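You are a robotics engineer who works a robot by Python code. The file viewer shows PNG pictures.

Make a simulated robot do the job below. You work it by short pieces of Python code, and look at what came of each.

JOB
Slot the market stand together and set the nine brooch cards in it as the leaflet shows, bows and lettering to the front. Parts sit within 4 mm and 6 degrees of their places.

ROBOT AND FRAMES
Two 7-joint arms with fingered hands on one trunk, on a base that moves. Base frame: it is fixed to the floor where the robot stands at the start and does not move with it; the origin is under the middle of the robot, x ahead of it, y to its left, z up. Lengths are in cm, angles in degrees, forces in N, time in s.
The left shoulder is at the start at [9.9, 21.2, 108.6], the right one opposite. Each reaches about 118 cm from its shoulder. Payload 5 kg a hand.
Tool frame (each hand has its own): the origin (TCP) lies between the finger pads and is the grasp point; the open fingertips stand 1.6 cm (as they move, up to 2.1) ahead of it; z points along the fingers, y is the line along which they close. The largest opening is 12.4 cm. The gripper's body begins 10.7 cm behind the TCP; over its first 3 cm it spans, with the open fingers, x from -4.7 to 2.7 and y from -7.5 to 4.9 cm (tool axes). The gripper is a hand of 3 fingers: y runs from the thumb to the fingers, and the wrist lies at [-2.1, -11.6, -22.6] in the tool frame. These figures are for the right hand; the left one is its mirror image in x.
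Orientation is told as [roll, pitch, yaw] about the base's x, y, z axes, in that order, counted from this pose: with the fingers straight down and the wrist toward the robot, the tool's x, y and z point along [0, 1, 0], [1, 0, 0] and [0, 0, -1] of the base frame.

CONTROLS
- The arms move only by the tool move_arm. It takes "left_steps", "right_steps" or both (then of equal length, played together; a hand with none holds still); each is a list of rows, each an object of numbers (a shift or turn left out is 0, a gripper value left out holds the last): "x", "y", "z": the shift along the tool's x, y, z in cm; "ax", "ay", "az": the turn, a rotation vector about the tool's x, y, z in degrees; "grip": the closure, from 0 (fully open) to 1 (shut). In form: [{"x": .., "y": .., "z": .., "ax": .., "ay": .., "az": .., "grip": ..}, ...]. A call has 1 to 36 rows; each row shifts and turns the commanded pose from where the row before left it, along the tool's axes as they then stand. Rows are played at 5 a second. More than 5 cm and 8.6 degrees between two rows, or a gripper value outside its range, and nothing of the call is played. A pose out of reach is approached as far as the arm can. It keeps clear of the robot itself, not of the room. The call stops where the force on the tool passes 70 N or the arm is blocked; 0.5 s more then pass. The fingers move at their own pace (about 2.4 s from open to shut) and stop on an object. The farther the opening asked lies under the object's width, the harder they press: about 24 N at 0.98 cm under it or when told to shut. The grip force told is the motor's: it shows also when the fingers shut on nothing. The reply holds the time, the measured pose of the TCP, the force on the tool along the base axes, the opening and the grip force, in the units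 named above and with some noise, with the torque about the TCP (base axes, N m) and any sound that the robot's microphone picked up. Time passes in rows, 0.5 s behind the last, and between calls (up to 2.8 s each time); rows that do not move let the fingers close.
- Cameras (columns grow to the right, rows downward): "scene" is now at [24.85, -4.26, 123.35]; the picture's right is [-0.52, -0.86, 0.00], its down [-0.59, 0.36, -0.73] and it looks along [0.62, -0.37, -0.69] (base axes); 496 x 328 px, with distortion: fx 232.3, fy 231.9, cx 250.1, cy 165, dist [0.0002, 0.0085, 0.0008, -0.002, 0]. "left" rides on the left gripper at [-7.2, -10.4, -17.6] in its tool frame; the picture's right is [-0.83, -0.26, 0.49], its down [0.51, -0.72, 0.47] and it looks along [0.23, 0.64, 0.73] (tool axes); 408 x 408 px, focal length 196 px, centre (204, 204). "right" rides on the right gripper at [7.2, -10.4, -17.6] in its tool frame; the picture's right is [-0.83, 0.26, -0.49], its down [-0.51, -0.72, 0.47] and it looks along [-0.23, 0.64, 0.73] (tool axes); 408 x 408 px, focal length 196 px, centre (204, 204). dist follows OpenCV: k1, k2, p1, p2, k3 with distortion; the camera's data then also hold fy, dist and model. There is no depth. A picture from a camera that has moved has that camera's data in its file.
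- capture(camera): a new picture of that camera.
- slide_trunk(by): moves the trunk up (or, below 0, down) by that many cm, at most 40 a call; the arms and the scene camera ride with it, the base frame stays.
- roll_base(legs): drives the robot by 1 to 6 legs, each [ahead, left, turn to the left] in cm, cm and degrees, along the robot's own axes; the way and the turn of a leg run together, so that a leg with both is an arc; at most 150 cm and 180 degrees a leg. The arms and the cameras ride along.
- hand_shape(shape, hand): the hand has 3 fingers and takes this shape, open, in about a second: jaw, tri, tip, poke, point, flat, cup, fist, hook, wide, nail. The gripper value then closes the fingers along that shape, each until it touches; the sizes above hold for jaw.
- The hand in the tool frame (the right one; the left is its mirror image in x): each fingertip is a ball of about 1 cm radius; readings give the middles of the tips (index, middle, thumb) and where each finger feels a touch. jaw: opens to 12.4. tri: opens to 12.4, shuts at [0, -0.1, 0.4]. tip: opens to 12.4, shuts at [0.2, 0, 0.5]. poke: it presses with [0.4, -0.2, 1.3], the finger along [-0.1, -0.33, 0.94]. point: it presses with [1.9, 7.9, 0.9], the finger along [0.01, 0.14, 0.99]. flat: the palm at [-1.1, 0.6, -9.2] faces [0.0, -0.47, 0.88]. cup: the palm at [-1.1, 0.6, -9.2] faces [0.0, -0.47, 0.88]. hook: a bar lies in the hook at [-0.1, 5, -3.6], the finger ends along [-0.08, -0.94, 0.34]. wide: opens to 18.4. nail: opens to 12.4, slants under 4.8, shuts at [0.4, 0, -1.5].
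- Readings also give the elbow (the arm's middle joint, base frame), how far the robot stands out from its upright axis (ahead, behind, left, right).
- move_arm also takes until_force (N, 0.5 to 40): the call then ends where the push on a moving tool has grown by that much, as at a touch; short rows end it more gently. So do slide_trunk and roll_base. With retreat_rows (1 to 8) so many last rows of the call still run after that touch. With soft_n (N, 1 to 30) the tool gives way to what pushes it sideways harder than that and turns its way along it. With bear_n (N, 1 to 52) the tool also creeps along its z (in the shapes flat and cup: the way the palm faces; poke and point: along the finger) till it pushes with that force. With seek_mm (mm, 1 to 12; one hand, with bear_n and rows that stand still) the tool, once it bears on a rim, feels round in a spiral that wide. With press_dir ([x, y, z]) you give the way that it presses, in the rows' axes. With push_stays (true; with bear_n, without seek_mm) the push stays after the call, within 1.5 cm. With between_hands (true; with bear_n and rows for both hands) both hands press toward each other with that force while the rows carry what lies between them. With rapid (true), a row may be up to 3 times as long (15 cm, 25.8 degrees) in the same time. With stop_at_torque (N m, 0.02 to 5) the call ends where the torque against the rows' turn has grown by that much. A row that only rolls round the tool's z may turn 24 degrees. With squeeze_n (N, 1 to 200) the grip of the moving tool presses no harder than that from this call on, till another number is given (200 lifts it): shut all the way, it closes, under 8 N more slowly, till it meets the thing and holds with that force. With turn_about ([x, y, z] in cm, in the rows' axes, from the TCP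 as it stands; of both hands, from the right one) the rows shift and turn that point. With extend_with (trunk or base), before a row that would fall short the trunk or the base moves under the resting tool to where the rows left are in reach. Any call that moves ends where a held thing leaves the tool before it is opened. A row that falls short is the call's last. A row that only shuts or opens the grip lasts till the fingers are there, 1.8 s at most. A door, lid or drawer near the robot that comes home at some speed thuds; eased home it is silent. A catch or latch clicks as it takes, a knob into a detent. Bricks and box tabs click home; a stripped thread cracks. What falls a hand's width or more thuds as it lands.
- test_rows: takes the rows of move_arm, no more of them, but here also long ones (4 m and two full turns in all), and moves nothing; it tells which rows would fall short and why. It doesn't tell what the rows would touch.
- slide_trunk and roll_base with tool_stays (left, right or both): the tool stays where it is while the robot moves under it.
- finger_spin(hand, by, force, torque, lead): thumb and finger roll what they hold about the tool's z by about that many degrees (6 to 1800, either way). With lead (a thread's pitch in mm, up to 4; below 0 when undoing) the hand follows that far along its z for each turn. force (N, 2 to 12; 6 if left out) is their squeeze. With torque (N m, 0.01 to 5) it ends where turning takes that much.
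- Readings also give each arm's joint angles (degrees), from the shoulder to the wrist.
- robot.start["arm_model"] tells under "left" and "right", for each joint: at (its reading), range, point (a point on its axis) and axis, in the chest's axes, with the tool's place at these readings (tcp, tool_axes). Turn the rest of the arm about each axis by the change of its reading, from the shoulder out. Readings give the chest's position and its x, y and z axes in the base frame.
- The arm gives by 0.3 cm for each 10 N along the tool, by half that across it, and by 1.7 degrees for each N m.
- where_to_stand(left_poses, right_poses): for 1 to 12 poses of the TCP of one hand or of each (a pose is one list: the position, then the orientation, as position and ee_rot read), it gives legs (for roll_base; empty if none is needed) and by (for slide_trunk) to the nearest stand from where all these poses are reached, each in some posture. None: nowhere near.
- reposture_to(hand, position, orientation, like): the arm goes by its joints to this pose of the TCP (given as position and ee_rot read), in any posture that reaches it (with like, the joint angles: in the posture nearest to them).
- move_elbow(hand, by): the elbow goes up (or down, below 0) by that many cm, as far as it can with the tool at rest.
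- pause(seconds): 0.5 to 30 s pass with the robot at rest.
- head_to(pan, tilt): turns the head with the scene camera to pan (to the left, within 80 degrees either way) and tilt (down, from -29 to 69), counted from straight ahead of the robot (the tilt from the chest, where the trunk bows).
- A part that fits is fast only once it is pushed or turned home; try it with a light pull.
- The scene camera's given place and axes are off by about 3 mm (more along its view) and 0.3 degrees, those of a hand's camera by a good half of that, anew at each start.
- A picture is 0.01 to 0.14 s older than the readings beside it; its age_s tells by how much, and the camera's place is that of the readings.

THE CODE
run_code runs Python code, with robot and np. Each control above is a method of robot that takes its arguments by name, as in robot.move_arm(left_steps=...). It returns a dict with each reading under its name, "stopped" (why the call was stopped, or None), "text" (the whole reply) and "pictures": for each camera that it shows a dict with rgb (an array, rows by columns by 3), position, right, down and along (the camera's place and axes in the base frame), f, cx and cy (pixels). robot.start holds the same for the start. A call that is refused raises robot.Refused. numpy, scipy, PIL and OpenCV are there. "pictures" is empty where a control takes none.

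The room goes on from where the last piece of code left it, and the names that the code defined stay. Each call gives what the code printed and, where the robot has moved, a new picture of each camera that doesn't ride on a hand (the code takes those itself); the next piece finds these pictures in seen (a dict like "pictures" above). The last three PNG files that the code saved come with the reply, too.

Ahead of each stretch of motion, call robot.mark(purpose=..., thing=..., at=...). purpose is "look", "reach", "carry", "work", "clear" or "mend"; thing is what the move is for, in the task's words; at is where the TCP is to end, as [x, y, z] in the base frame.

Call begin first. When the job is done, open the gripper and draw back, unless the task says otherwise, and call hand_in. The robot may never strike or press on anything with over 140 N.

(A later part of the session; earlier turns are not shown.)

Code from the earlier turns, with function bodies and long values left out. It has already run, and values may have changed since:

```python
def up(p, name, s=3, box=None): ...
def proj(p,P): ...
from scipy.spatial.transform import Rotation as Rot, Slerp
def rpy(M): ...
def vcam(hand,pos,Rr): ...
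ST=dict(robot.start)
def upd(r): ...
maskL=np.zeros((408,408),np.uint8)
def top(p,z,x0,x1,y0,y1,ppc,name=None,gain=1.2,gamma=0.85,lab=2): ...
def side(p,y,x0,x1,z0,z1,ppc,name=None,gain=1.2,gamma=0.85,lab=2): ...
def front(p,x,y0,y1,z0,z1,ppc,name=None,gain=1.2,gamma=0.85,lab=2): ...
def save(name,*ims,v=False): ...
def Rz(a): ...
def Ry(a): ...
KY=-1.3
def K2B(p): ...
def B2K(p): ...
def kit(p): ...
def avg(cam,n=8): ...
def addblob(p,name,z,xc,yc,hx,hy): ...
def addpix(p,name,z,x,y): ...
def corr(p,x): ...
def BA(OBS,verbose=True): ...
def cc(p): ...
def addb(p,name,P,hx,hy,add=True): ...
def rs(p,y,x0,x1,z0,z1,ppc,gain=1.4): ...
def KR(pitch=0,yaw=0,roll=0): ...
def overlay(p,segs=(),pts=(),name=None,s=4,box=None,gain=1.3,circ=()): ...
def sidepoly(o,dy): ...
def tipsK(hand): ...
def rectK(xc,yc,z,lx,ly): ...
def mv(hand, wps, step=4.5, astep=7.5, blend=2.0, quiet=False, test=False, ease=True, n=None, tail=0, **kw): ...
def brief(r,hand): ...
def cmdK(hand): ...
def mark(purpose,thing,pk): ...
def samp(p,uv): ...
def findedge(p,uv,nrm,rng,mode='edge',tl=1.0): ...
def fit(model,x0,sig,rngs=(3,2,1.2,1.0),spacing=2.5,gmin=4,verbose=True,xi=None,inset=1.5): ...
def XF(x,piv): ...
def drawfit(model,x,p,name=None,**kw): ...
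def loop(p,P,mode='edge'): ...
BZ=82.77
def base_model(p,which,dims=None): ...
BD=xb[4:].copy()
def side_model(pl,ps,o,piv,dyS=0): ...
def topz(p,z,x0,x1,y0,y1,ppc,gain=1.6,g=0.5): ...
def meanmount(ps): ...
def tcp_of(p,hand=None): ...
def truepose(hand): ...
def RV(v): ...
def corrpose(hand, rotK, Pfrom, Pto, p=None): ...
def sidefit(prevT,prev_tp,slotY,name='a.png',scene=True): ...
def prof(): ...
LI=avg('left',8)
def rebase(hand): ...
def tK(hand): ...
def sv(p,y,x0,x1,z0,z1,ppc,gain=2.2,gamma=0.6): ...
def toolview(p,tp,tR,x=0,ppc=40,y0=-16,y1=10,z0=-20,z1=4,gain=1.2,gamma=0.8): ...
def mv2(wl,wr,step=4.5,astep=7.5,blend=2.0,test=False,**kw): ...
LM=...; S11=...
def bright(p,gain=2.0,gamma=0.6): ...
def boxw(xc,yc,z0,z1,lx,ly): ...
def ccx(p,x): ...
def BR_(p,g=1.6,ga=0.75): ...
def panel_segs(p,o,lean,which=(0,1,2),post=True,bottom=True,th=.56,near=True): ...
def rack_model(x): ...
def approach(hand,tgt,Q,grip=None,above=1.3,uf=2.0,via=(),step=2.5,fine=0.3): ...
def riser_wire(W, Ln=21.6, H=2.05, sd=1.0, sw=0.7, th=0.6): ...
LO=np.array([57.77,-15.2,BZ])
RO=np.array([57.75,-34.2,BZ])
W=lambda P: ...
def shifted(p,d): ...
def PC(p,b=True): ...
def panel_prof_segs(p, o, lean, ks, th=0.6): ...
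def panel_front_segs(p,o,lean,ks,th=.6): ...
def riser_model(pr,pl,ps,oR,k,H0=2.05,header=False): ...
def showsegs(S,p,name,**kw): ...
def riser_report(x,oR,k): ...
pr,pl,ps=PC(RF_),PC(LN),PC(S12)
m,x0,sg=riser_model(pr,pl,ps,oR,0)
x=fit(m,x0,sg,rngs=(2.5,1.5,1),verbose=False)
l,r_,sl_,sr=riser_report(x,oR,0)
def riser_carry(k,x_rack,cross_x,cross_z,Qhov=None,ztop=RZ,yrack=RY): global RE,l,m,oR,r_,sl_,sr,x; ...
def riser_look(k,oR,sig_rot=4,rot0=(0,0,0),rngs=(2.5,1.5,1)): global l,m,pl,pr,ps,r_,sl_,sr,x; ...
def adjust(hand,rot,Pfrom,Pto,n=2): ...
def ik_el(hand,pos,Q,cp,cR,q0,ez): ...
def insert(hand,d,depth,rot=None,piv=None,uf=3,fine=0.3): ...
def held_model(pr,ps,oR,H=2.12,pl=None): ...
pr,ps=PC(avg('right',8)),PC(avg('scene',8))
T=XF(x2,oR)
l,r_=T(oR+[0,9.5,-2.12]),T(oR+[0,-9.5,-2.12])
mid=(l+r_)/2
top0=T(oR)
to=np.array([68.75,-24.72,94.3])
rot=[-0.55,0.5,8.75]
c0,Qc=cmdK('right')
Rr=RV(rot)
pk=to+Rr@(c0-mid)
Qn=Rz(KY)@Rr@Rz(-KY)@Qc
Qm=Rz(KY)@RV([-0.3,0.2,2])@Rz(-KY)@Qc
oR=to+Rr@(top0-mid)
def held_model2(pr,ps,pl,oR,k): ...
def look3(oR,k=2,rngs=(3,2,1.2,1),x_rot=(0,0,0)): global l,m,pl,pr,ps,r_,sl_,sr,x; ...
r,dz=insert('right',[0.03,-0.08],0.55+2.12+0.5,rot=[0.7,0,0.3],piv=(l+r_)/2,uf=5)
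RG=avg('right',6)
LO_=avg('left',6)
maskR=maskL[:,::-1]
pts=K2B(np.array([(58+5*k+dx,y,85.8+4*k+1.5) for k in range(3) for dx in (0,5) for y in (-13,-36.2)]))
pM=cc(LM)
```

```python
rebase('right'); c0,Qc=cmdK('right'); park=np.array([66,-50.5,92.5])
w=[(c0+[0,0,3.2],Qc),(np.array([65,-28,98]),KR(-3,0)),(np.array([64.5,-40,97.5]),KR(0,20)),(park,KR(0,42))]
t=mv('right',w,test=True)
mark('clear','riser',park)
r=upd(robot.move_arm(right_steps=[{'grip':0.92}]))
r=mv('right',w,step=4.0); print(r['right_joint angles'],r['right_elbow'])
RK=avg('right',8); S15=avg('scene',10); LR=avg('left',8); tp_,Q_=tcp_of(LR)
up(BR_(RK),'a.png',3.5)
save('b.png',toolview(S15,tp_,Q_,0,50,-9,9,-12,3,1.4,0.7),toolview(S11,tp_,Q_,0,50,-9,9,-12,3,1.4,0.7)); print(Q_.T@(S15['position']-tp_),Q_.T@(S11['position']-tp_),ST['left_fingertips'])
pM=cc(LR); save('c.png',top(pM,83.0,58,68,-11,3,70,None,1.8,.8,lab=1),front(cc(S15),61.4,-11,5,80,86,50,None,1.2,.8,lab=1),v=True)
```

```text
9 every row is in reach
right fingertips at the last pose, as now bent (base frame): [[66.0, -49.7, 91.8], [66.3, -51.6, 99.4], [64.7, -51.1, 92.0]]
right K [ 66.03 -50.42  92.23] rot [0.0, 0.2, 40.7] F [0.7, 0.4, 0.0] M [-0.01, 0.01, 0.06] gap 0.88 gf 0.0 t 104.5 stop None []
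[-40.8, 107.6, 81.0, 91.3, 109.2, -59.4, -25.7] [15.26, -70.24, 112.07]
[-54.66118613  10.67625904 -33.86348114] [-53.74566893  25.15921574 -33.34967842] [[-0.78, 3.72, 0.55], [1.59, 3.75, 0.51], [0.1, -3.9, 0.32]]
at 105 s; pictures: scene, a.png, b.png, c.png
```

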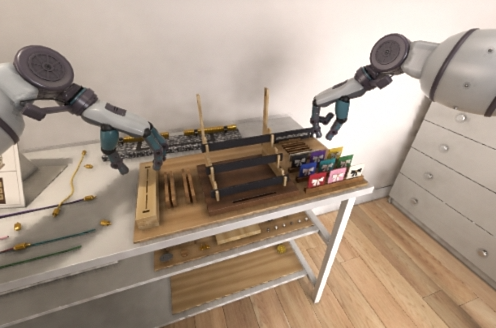

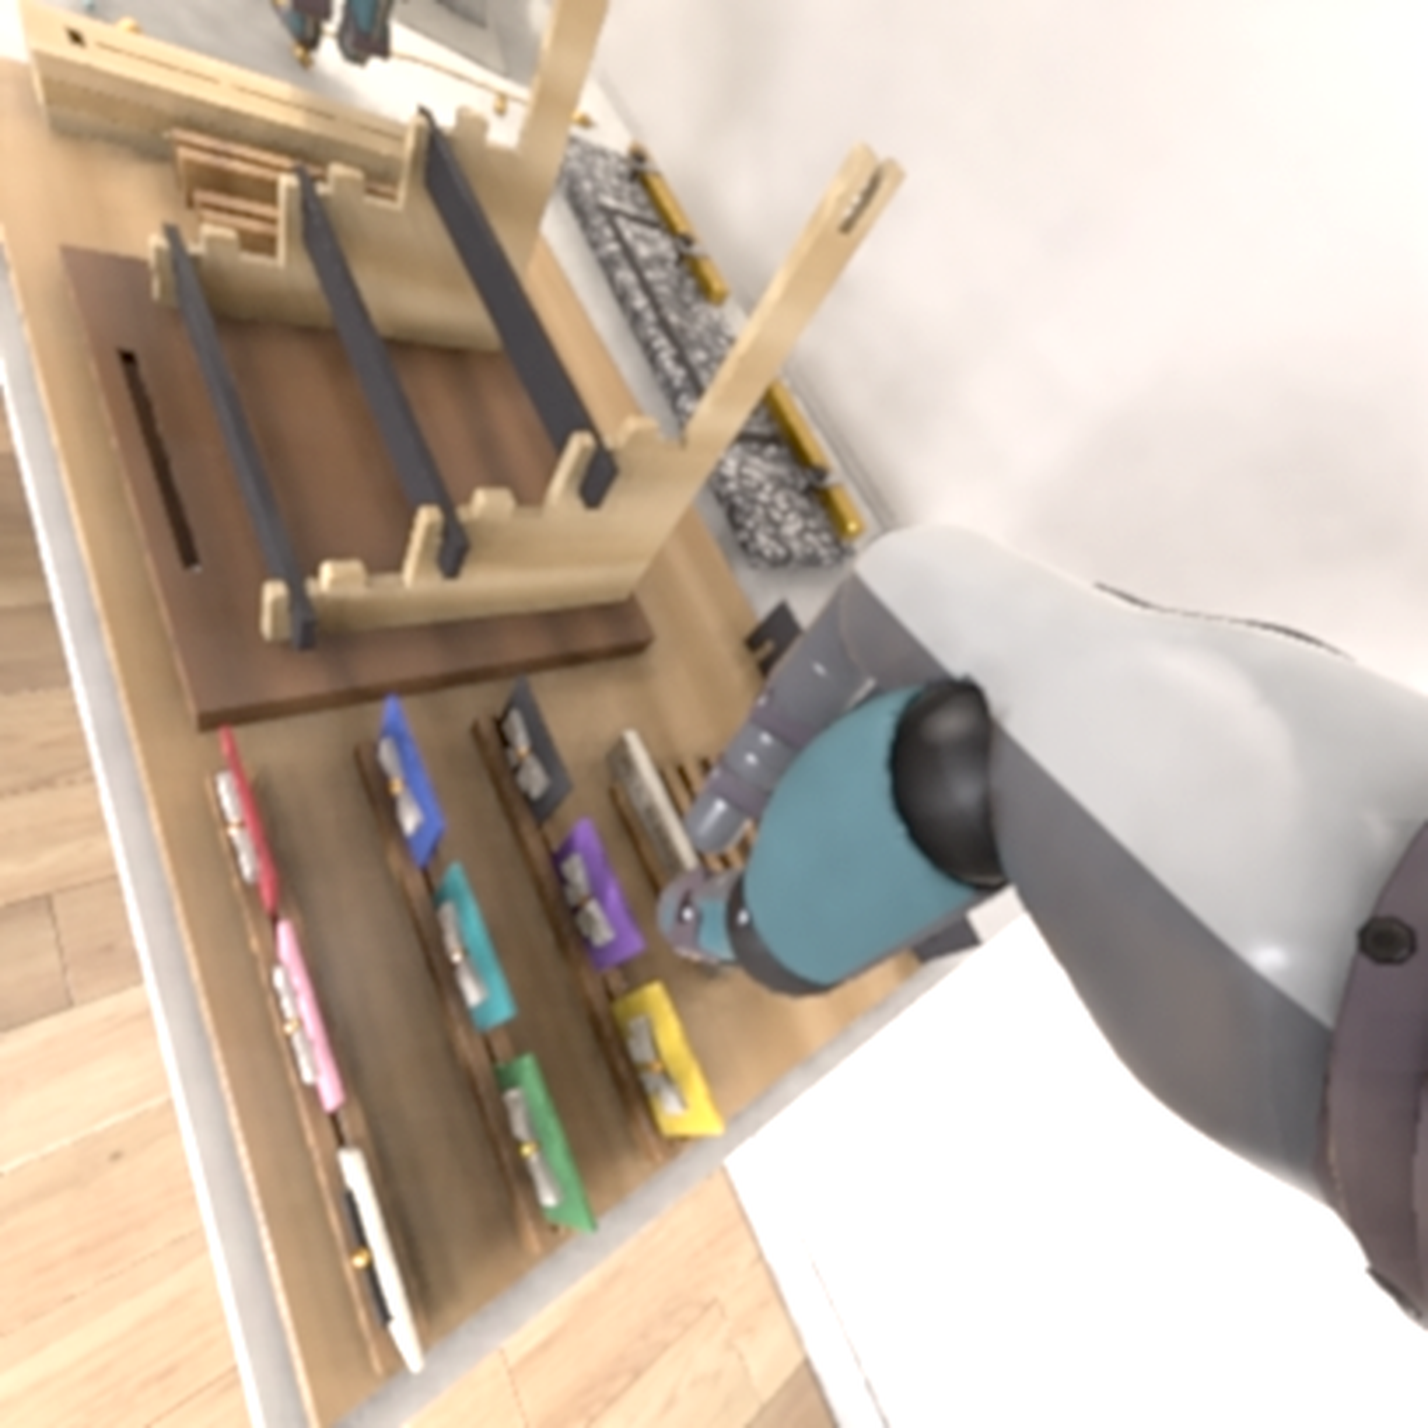

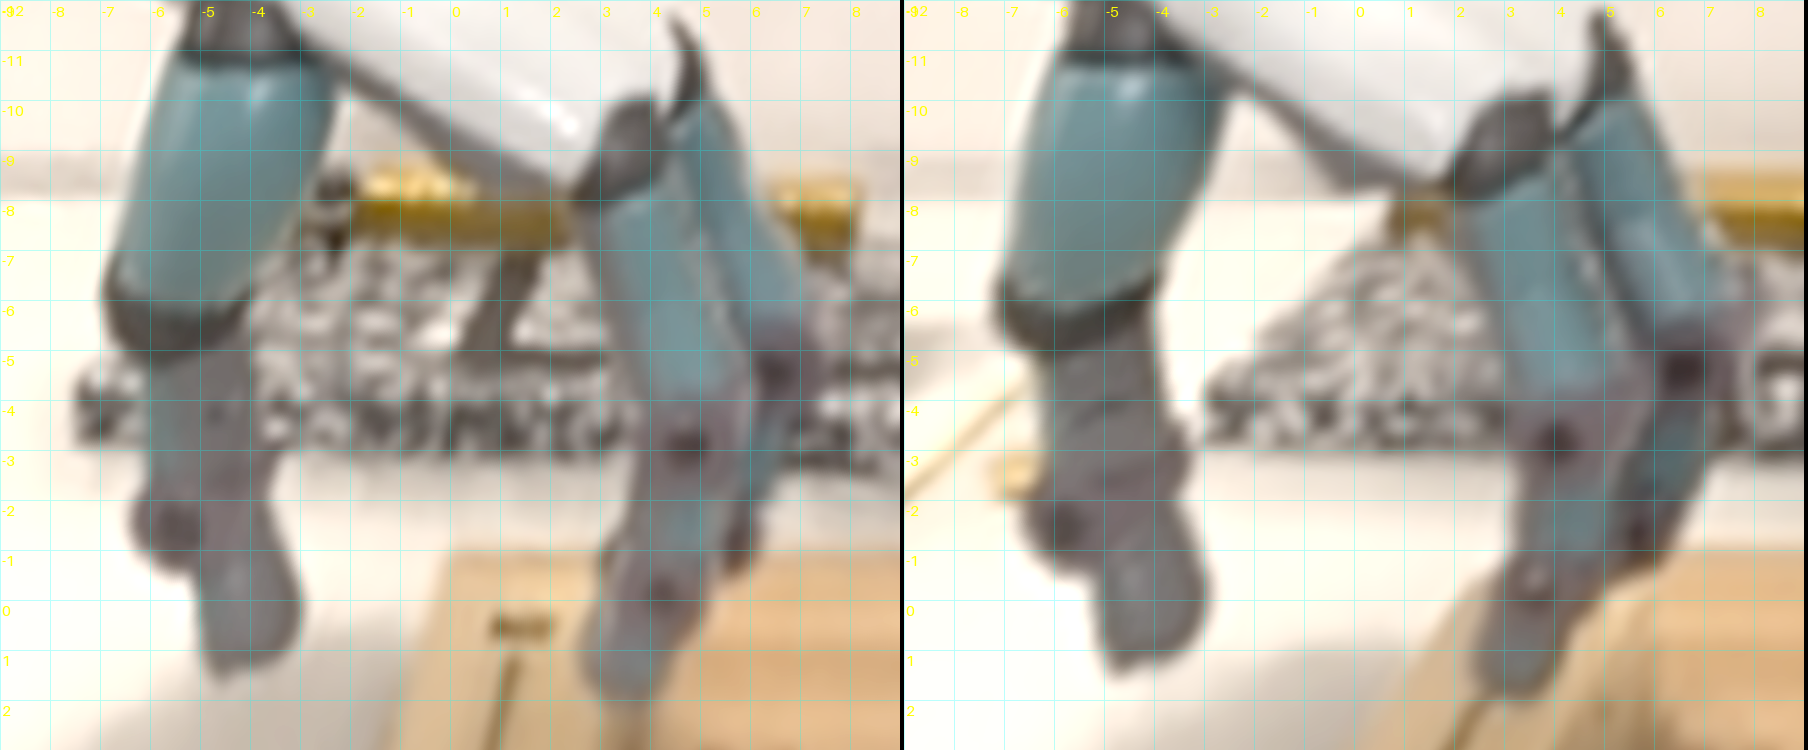

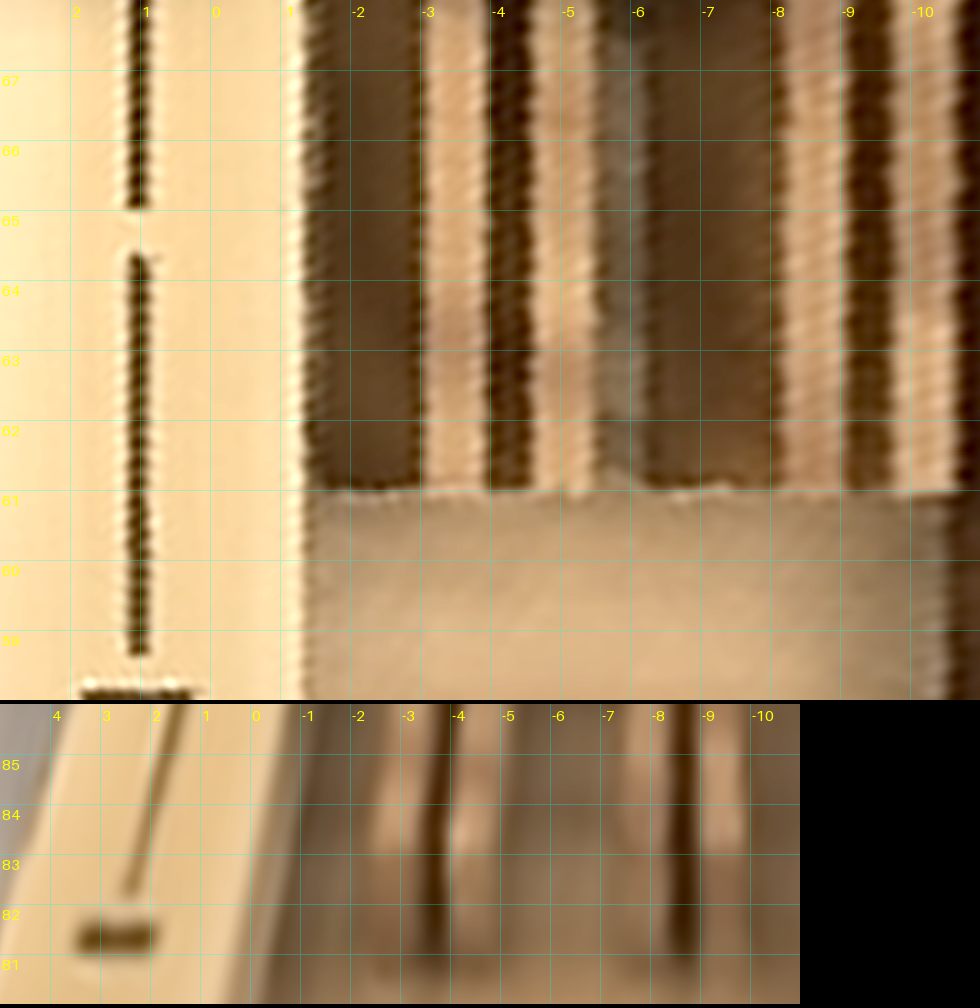

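```python
def shelf_top_segs(p,W,ends=(1,-1),slots=(0,1,2),edges=True,rng_y=None):
    # local: u across (+-2.25), v along (+-11.5), w=0 top
    S=[]
    for s in ends: S+=loop(p,W(rectK(0,9.5*s,0,1.47,.68)))
    for i in slots: S.append((p,W((0,6*(i-1)-2.4,0)),W((0,6*(i-1)+2.4,0)),'dark'))
    return S
def stack_model(p,zt):
    def m(x):
        T=XF(np.r_[x[0],x[1],0,0,0,x[2]],(67.25,1.7,zt)); W=lambda P:T(np.array(P,float)[...,[1,0,2]]*[-1,1,1]+[67.25,1.7,zt])
        S=shelf_top_segs(p,W,(1,),(2,))+[(p,W((0,-1.5,0)),W((0,2.4,0)),'dark'),(p,W((-2.25,11.3,0)),W((-2.25,0,0))),(p,W((-2.1,11.5,0)),W((2.1,11.5,0)))]
        return S
    return m
pM=PC(LR,False); mk=stack_model(pM,84.57); xk=fit(mk,[0,0,0],[.3,.3,1],rngs=(2,1))
pD=PC(LI,False); xk2=fit(stack_model(pD,84.57),[0,0,0],[.3,.3,1],rngs=(2,1))
SH=np.array([67.25+(xk[0]+xk2[0])/2,1.7+(xk[1]+xk2[1])/2]); print(SH)
g=np.array([SH[0]+0.1,SH[1],84.57]); mark('reach','shelf',g)
r=upd(robot.hand_shape(shape='tip',hand='left'))
r=approach('left',g,KR(0,-90),0.57,above=1.8,step=0.9,fine=0.5)
```

```text
n 86 mad px 0.13 x [ 0.21  0.02 -0.23] sd [0.01 0.01 0.12]
n 97 mad px 0.12 x [ 0.15  0.13 -0.21] sd [0.01 0.01 0.08]
[67.42957093  1.77623071]
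err above [ 0.26  0.09 -0.11]
left K [67.7   1.92 84.5 ] rot [0.0, 0.0, -91.4] F [0.8, 0.6, 1.0] M [-0.05, 0.03, 0.02] gap 5.29 gf 0.0 t 109.0 stop None ['left_touch: [[-0.57, 4.44, 0.88], -, -]']
at [67.7   1.84 84.55] wanted [67.53  1.78 84.57] [[-0.02, 3.63, 0.52], [1.3, -0.39, -5.58], [-0.02, -3.81, 0.37]]
at 109 s; pictures: scene
```

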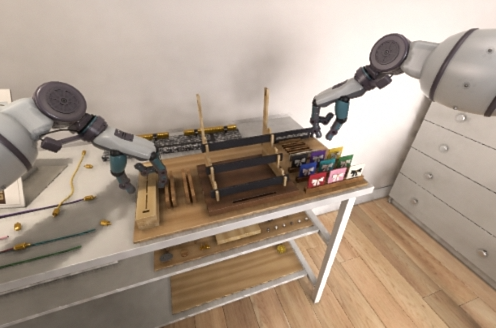

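```python
r=upd(robot.move_arm(left_steps=[{'grip':1.0},{}])); brief(r,'left'); print(r['left_fingertips'])
LS=avg('left',8); tS=tcp_of(LS); g1=B2K(tS[0]); print(g1.round(2),rpy(tS[1]).round(2))
xk=fit(stack_model(PC(LS,False),84.57),[0,0,0],[.3,.3,1],rngs=(2,1))
up(BR_(LS),'a.png',5,(130,130,408,380))
```

```text
left K [67.77  1.93 84.57] rot [0.0, 0.0, -91.4] F [0.3, 0.3, 0.2] M [0.0, 0.02, 0.03] gap 3.83 gf 24.5 t 110.4 stop None ['left_touch: [[-0.05, 2.25, 0.51], -, [0.0, -2.22, 0.39]]']
[[-0.08, 2.73, 0.51], [1.25, -0.42, -6.36], [0.01, -2.88, 0.42]]
[67.69  1.82 84.49] [ -0.14   0.02 -91.37]
n 104 mad px 0.14 x [ 0.07  0.1  -1.29] sd [0.01 0.01 0.11]
at 110 s; pictures: scene, a.png
```

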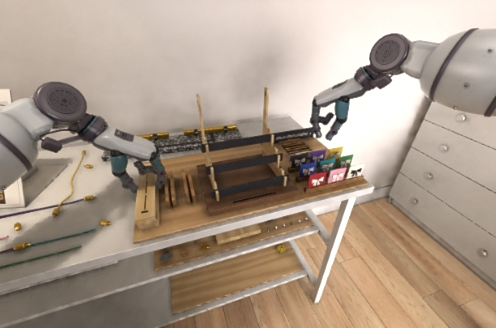

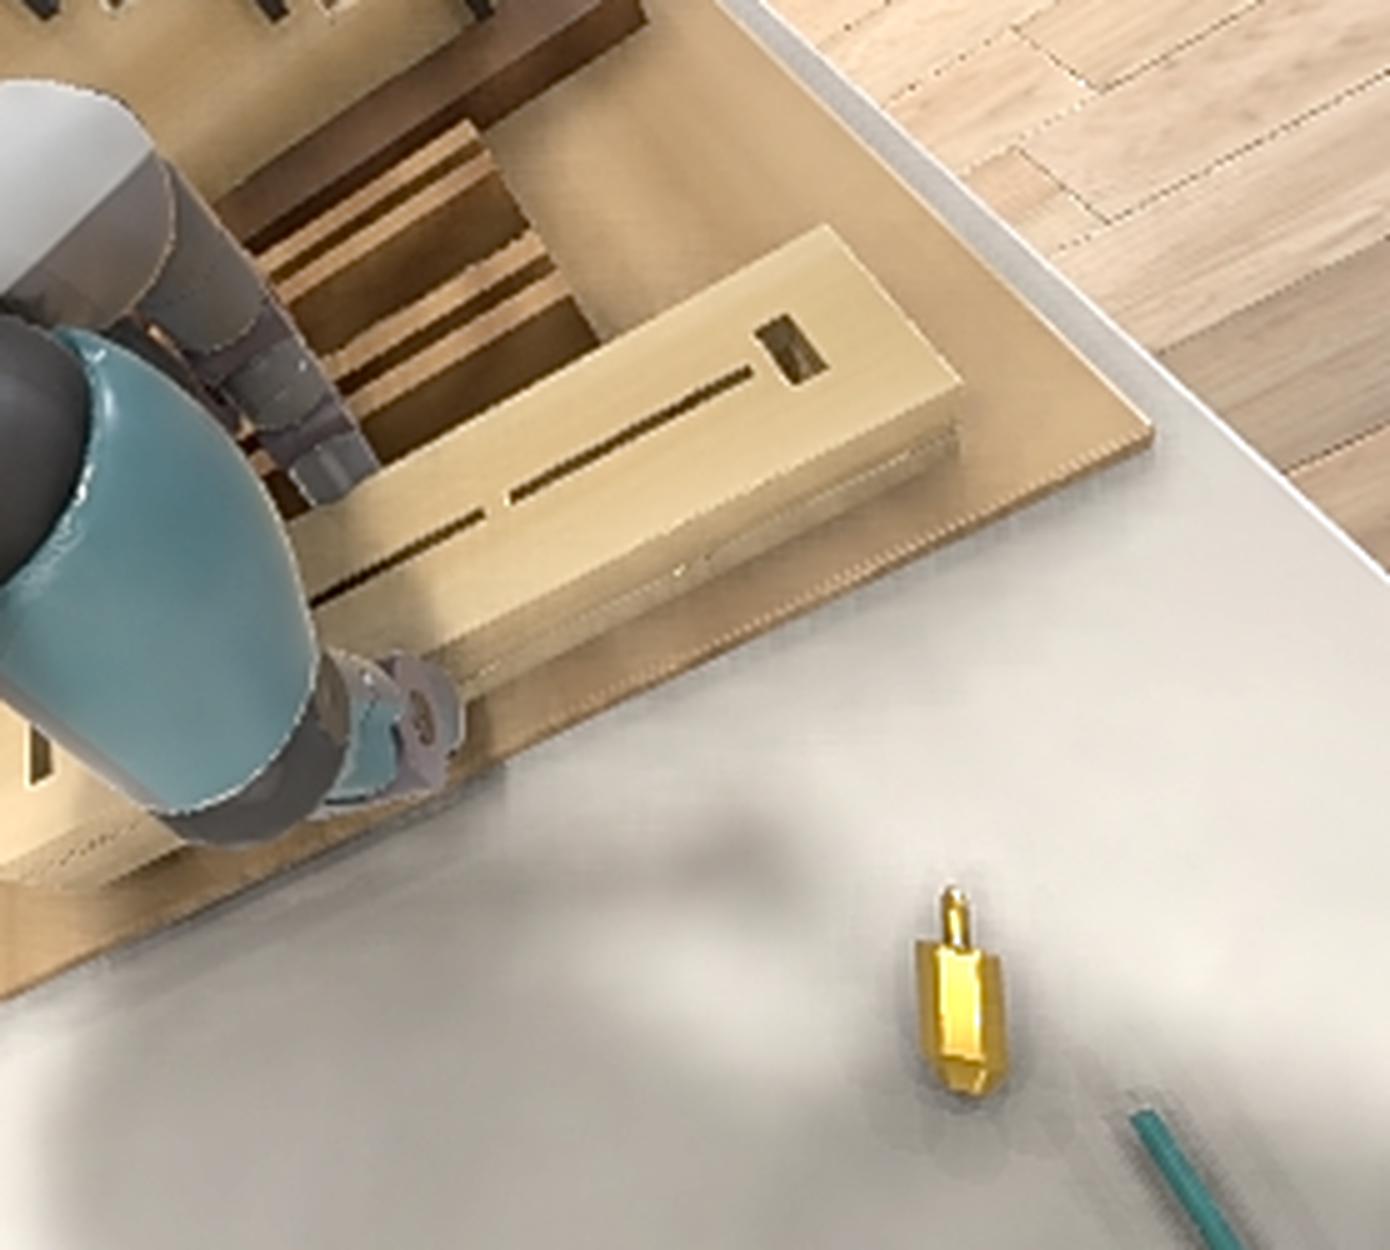

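```python
def shelf_in_tool(tS,cx,cy,zt,yaw):
    # shelf frame: u toward the fingers, v, w up; origin at top centre
    Rs=Rz(KY)@Rz(yaw-90); return tS[1].T@(K2B((cx,cy,zt))-tS[0]), tS[1].T@Rs
SIT=shelf_in_tool(tS,67.25+xk[0],1.7+xk[1],84.57,xk[2]); print(SIT[0].round(2))
PX,PY=57.75,-24.71
def shelf_pose(k,phi,piv=0.33,lift=0.0,dy=0.0):
    Rs=Ry(-phi); pv=np.array([PX+5*k+piv,PY+dy,BZ+3+4*k+lift]); return pv+Rs@np.array([2.25,0,1.1]),Rs
def tool_for(o,Rs,SIT):
    Q=Rz(KY)@Rs@SIT[1].T; return B2K(K2B(o)-Q@SIT[0]),Q
def shelf_now(p,SIT):
    t,Q=tcp_of(p); return B2K(t+Q@SIT[0]),Rz(-KY)@Q@SIT[1]
rebase('left'); c0,Qc=cmdK('left')
hp,hQ=tool_for(*shelf_pose(0,30,0.1,0.7),SIT); print(hp.round(2),rpy(hQ).round(1))
w=[(c0+[0,0,4],Qc),(np.array([60,0,91.5]),KR(-8,-45)),(np.array([55,-12,92]),KR(-22,-8)),(hp+[-2.5,0.5,3.0],hQ),(hp,hQ)]
t=mv('left',w,step=3.5,astep=7,test=True)
if 'every row' in t:
    mark('carry','shelf',hp); r=mv('left',w,step=3.5,astep=7); print(r['left_joint angles'],r['left_elbow'],r['left_fingertips'])
    LT=avg('left',8); RL=avg('right',8); S16=avg('scene',8); oS,RS=shelf_now(LT,SIT); print(oS.round(2),Rot.from_matrix(RS).as_rotvec(degrees=True).round(2))
    def shelf_wire(o,Rs):
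        W=lambda P:np.array(P,float)@Rs.T+o
        return [W(b) for b in boxw(0,0,-1.1,0,4.5,23)]+[W(rectK(0,9.5*s,0,1.47,.68)) for s in (1,-1)]
    PAN=[sidepoly(LO,.3),sidepoly(RO,.3)]
    overlay(PC(LT),shelf_wire(oS,RS)+[sidepoly(RO,.3)],name='a.png',s=5,box=(120,120,408,360),gain=1)
    overlay(PC(RL),shelf_wire(oS,RS)+[sidepoly(RO,-.3)],name='b.png',s=8,box=(0,20,170,200),gain=1)
    u=proj(PC(S16),oS)[0].astype(int); overlay(PC(S16),shelf_wire(oS,RS),name='c.png',s=12,box=(u[0]-55,u[1]-35,u[0]+55,u[1]+35),gain=1)
```

```text
[-0.38  0.02 -0.08]
[ 59.27 -24.33  88.47] [ -0.8 -30.    0.1]
19 every row is in reach
left fingertips at the last pose, as now bent (base frame): [[62.0, -24.1, 89.5], [55.8, -22.6, 93.8], [57.0, -24.0, 86.7]]
left K [ 59.06 -24.19  88.47] rot [-0.5, -29.8, 0.0] F [0.3, -0.1, -1.4] M [-0.01, 0.01, 0.02] gap 3.78 gf 23.2 t 114.7 stop None ['left_touch: [[-0.17, 2.16, 0.52], -, [-0.01, -2.19, 0.38]]']
[111.3, 10.6, -84.8, 114.7, 9.5, -104.3, 87.5] [43.85, 21.83, 96.94] [[-0.08, 2.73, 0.51], [1.3, -0.32, -7.08], [0.04, -2.93, 0.32]]
[ 59.09 -24.61  88.63] [  0.28 -29.95   0.05]
at 115 s; pictures: scene, a.png, b.png, c.png
```

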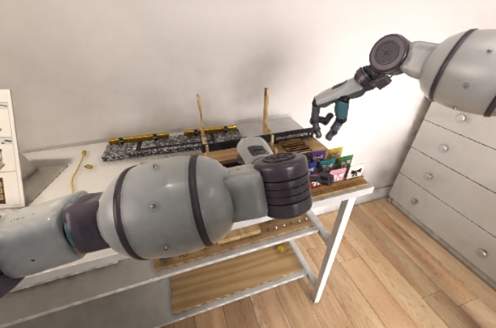

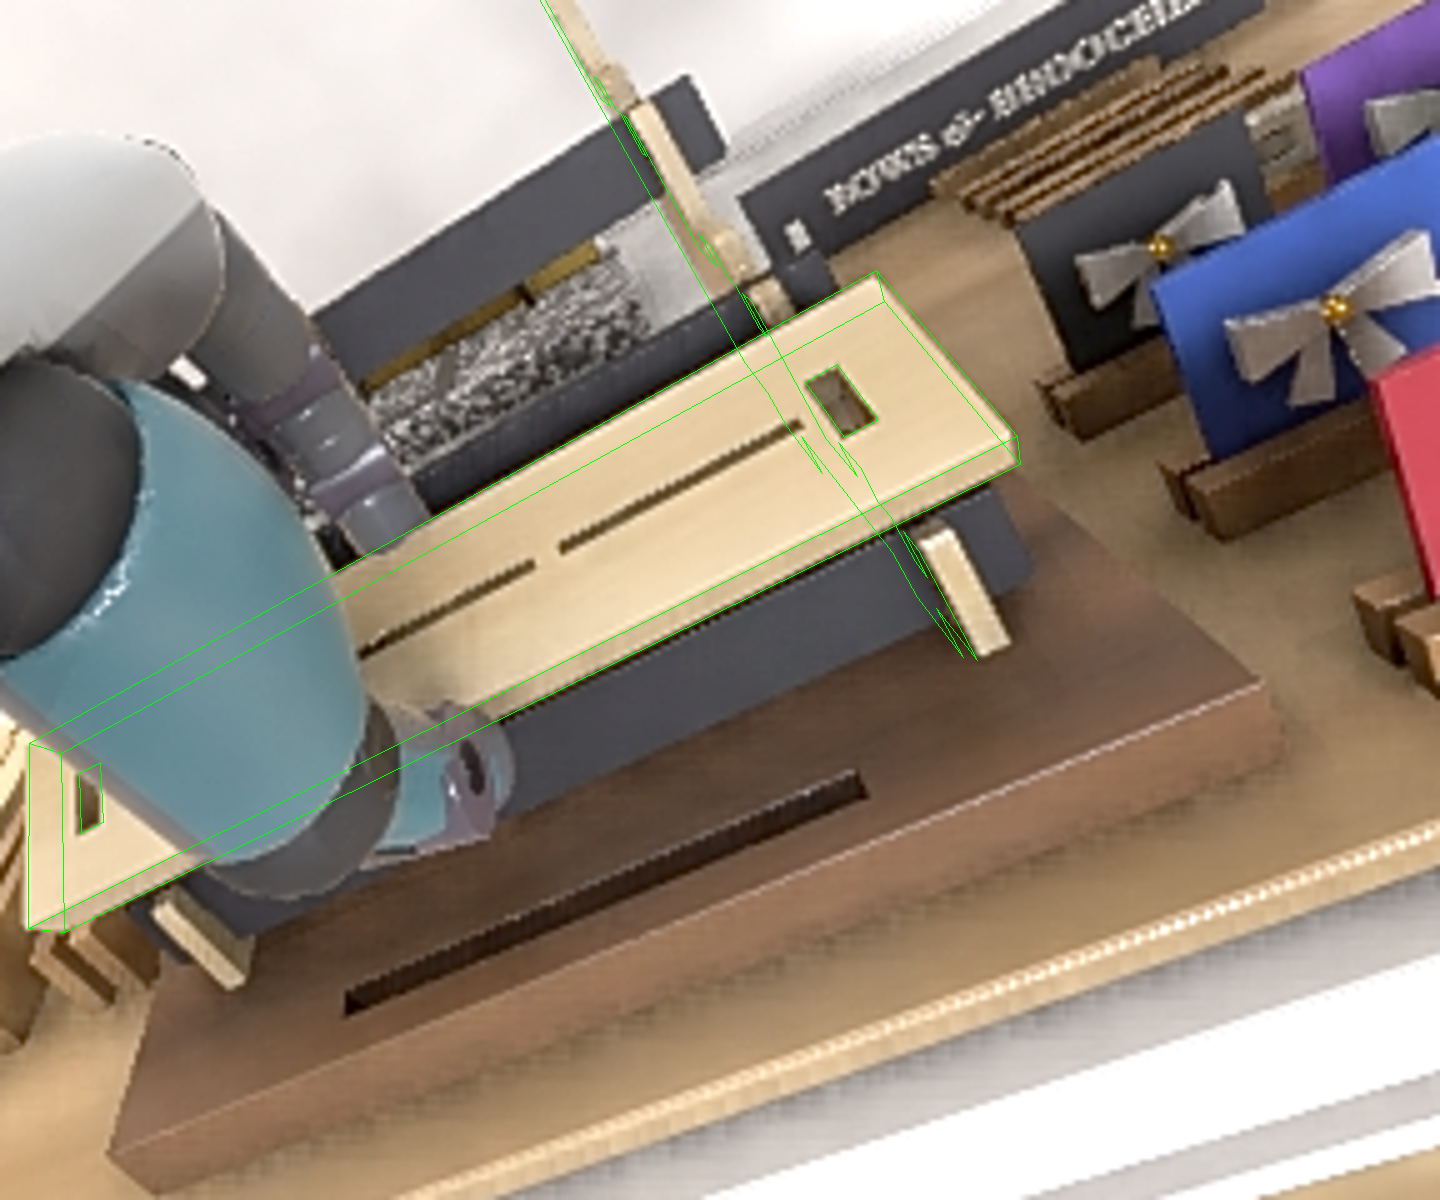

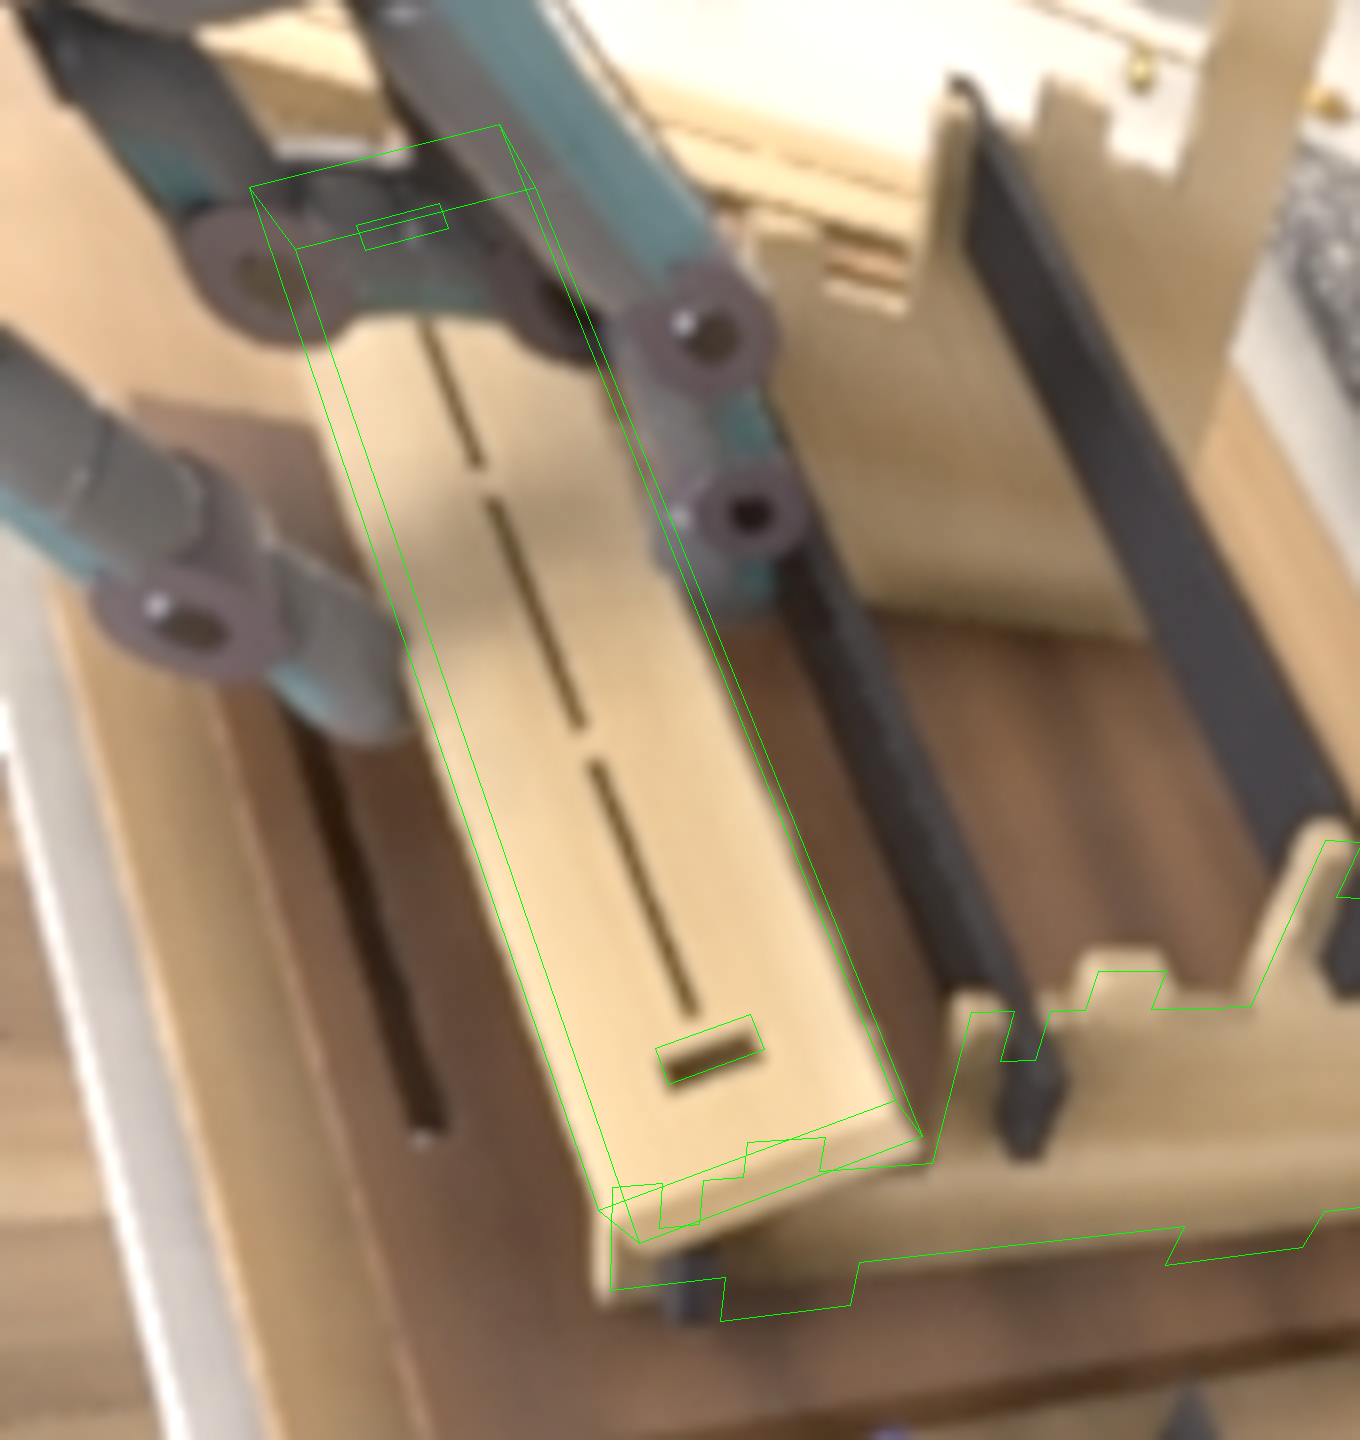

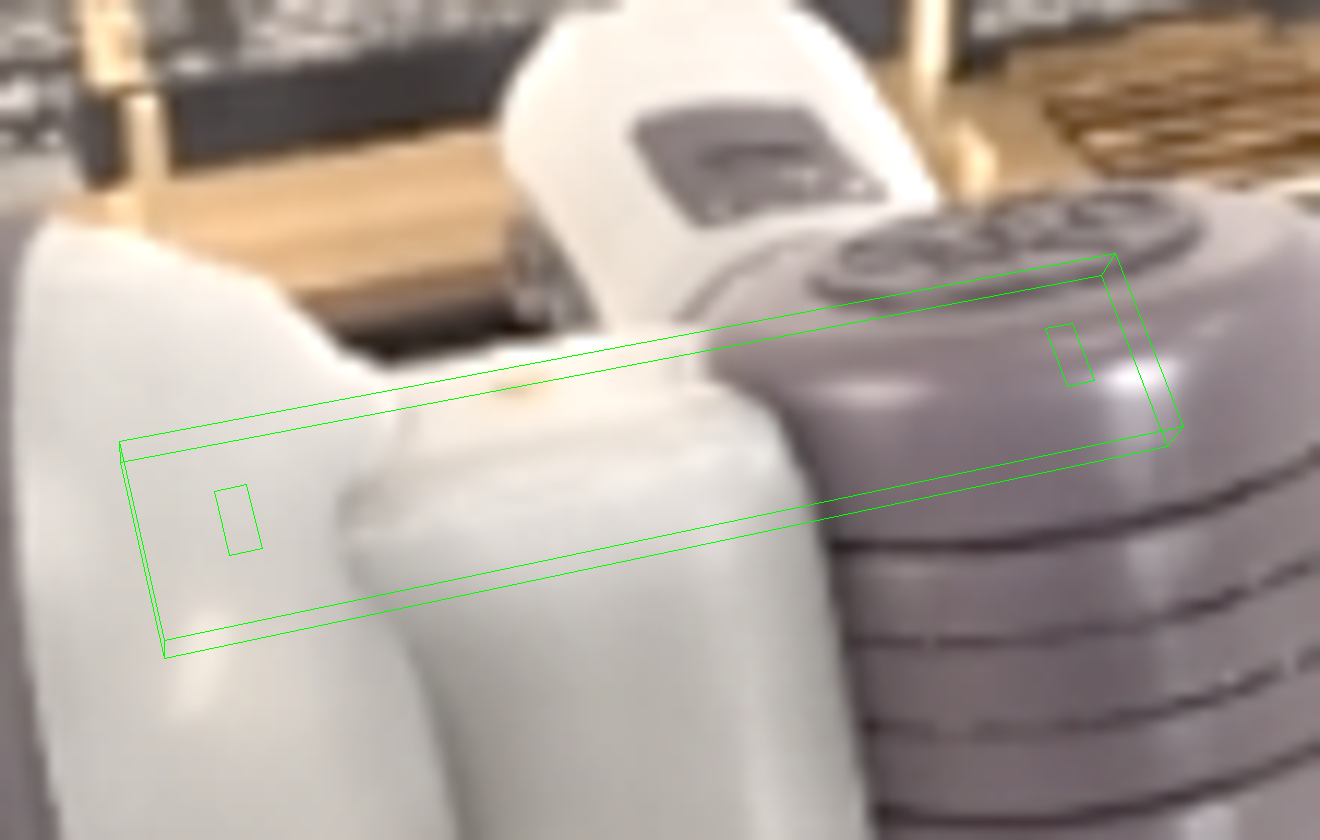

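```python
def riser_static(p,k,top=True,bot=True,ys=((-16.5,-33),)):
    X=PX+1+5*k; zt=BZ+3+4*k-0.22; S=[]; fr=p['position'][0]<X
    for a,b in ys:
        if top: S.append((p,(X+(.31 if fr else -.31),a,zt),(X+(.31 if fr else -.31),b,zt)))
        if bot: S.append((p,(X-(.31 if fr else -.31),a,zt-2.1),(X-(.31 if fr else -.31),b,zt-2.1)))
    return S
def shelf_model(pl,pr,oS,RS,k,tilted=True):
    def m(x):
        Rr=RV(x[3:6])@RS; W=lambda P:np.array(P,float)@Rr.T+oS+x[:3]; a=shifted(pl,x[6:9]); b=shifted(pr,x[9:12]); wd,ln,th,ml,mw=x[12:17]; h=wd/2; e=ln/2
        Lo=np.array([PX+x[17],PY+9.5+x[18],BZ]); Ro=np.array([PX+x[19],PY-9.5+x[20],BZ]); ln_=x[21]
        S=loop(a,W(rectK(0,-9.5,0,ml,mw)))+loop(a,W(rectK(0,9.5,0,ml,mw)))[:1]+loop(a,W(rectK(0,9.5,0,ml,mw)))[2:]
        S+=[(a,W((0,-8.4,0)),W((0,-3.6,0)),'dark'),(a,W((0,-2.4,0)),W((0,0.5,0)),'dark'),(a,W((h,-e+.2,0)),W((h,-2.5,0))),(a,W((h-.1,-e,0)),W((-h+.1,-e,0))),(a,W((-h,-e+.2,-th)),W((-h,-2,-th))),(a,W((-h,8,-th)),W((-h,e-.2,-th))),(a,W((-h+.1,e,0)),W((h-.6,e,0)))]
        S+=panel_front_segs(a,Ro,ln_,[j for j in range(3) if j!=k+1 or not tilted])+panel_front_segs(a,Lo,ln_,[k])+base_model(a,['strip',('front',-13,-36.5)],BD)(np.zeros(4))
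        S+=riser_static(a,k,False,True,((-27,-33),))
        if k==0: S+=riser_static(a,2,True,True,((-27,-33),))
        S+=loop(b,W(rectK(0,-9.5,0,ml,mw)))[:1]+loop(b,W(rectK(0,-9.5,0,ml,mw)))[1:2]+loop(b,W(rectK(0,-9.5,0,ml,mw)))[3:]
        S+=[(b,W((0,-8.4,0)),W((0,-3.6,0)),'dark'),(b,W((0,-2.4,0)),W((0,2.4,0)),'dark'),(b,W((h,-e+.2,0)),W((h,-3,0))),(b,W((-h,-e+.2,0)),W((-h,-2,0))),(b,W((-h+.1,-e,-th)),W((h-.1,-e,-th))),(b,W((-h+.1,-e,0)),W((h-.1,-e,0)))]
        S+=panel_segs(b,Ro,ln_,[j for j in range(3) if j>k],True,False,.6)+[(b,Ro+[2.5,-.3,0],Ro+[16.7,-.3,0])]+base_model(b,['strip',('front',-20,-36.5),('right',55.2,75)],BD)(np.zeros(4))
        for j in range(3):
            if j!=k and j>k: S+=riser_static(b,j,True,True,((-28,-33),))
        return S
    x0=np.r_[np.zeros(12),4.5,23,1.1,1.47,.68,0,0,0,0,0]; sg=np.r_[.15,.15,.15,.7,1,.7,[.15]*6,.04,.1,.04,.05,.05,.03,.02,.03,.02,.2]
    return m,x0,sg
def shelf_look(k,tilted=True,pics=True):
    global pl,pr,m,x,oS,RS,LT,RL,oF,RF
    LT=avg('left',8); RL=avg('right',8); oS,RS=shelf_now(LT,SIT); pl,pr=PC(LT,False),PC(RL,False)
    m,x0,sg=shelf_model(pl,pr,oS,RS,k,tilted); x=fit(m,x0,sg,rngs=(2.5,1.5,1),verbose=False)
    oF=oS+x[:3]; RF=RV(x[3:6])@RS; W=lambda P:np.array(P,float)@RF.T+oF; z=3+4*k
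    print('mad',np.median(np.abs(fit.e)).round(2),'d',x[:6].round(2),'cams',x[6:12].round(2),'dims',x[12:17].round(2),'pan',x[17:].round(2))
    print('rot',Rot.from_matrix(RF).as_euler('yxz',degrees=True).round(2))
    out=[]
    for s,i in ((1,17),(-1,19)):
        ten=np.array([PX+x[i]+5*k,PY+9.5*s+x[i+1]+z*np.tan(np.radians(x[21])),BZ+z]); f=W((-2.25,9.5*s,-1.1))-ten; mo=W((0,9.5*s,-1.1))-ten; out.append((f,mo)); print('side',s,'front lower edge',f.round(2),'mortise',mo.round(2))
    if pics: showsegs(m(x),pl,'a.png',s=5,box=(120,120,408,360)); showsegs(m(x),pr,'b.png',s=7,box=(0,20,210,215))
    return out
out=shelf_look(0)
```

```text
Traceback (most recent call last):
  File "code73", line 28, in shelf_look
    m,x0,sg=shelf_model(pl,pr,oS,RS,k,tilted); x=fit(m,x0,sg,rngs=(2.5,1.5,1),verbose=False)
                                                 ~~~^^^^^^^^^^^^^^^^^^^^^^^^^^^^^^^^^^^^^^^^
  File "code28", line 43, in fit
    s=least_squares(f,x,x_scale=sig,diff_step=None); x=s.x
  File "code28", line 42, in f
    e=res(x)/0.4; return np.r_[np.sign(e)*np.sqrt(np.log1p(e*e)+1e-12)*WW,(x-x0)/sig]
      ~~~^^^
  File "code28", line 39, in res
    k=SI==si; p,A,B=sg[si][:3]; P=np.array(A)*(1-SS[k,None])+np.array(B)*SS[k,None]; out[k]=((proj(p,P)-UV[k])*NN[k]).sum(1)
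                    ~~^^^^
IndexError: list index out of range
at 115 s; pictures: none, as the robot has not moved
```

```python
import inspect
def panel_front_segs(p,o,lean,ks,th=.6):
    h=th/2; S=[]; L=lambda u,s,w:np.array(o)+[u,s+w*np.tan(np.radians(lean)),w]
    yo=PY+9.5*np.sign(o[1]-PY); dy=p.get('pos0',p['position'])[1]-yo
    for k in ks:
        xx=5*k; z=3+4*k
        for s in (h,-h):
            if abs(dy)>2.5 and s*dy>0 and k>0: continue
            S.append((p,L(xx,s,z-.2),L(xx,s,z-2.7)))
    return S
def shifted(p,d):
    q=dict(p); q.setdefault('pos0',np.array(p['position'])); q['position']=p['position']-np.array(d); return q
out=shelf_look(0)
```

```text
mad 0.13 d [-0.06  0.1   0.05  0.65  0.39  0.94] cams [ 0.13 -0.09 -0.09 -0.13 -0.31  0.02] dims [ 4.48 23.01  1.1   1.48  0.71] pan [ 0.02 -0.01 -0.02  0.01 -0.08]
rot [-29.57   0.91   1.06]
side 1 front lower edge [-0.32  0.21  1.  ] mortise [1.64 0.23 2.11]
side -1 front lower edge [0.07 0.2  0.7 ] mortise [2.02 0.22 1.81]
at 115 s; pictures: a.png, b.png
```

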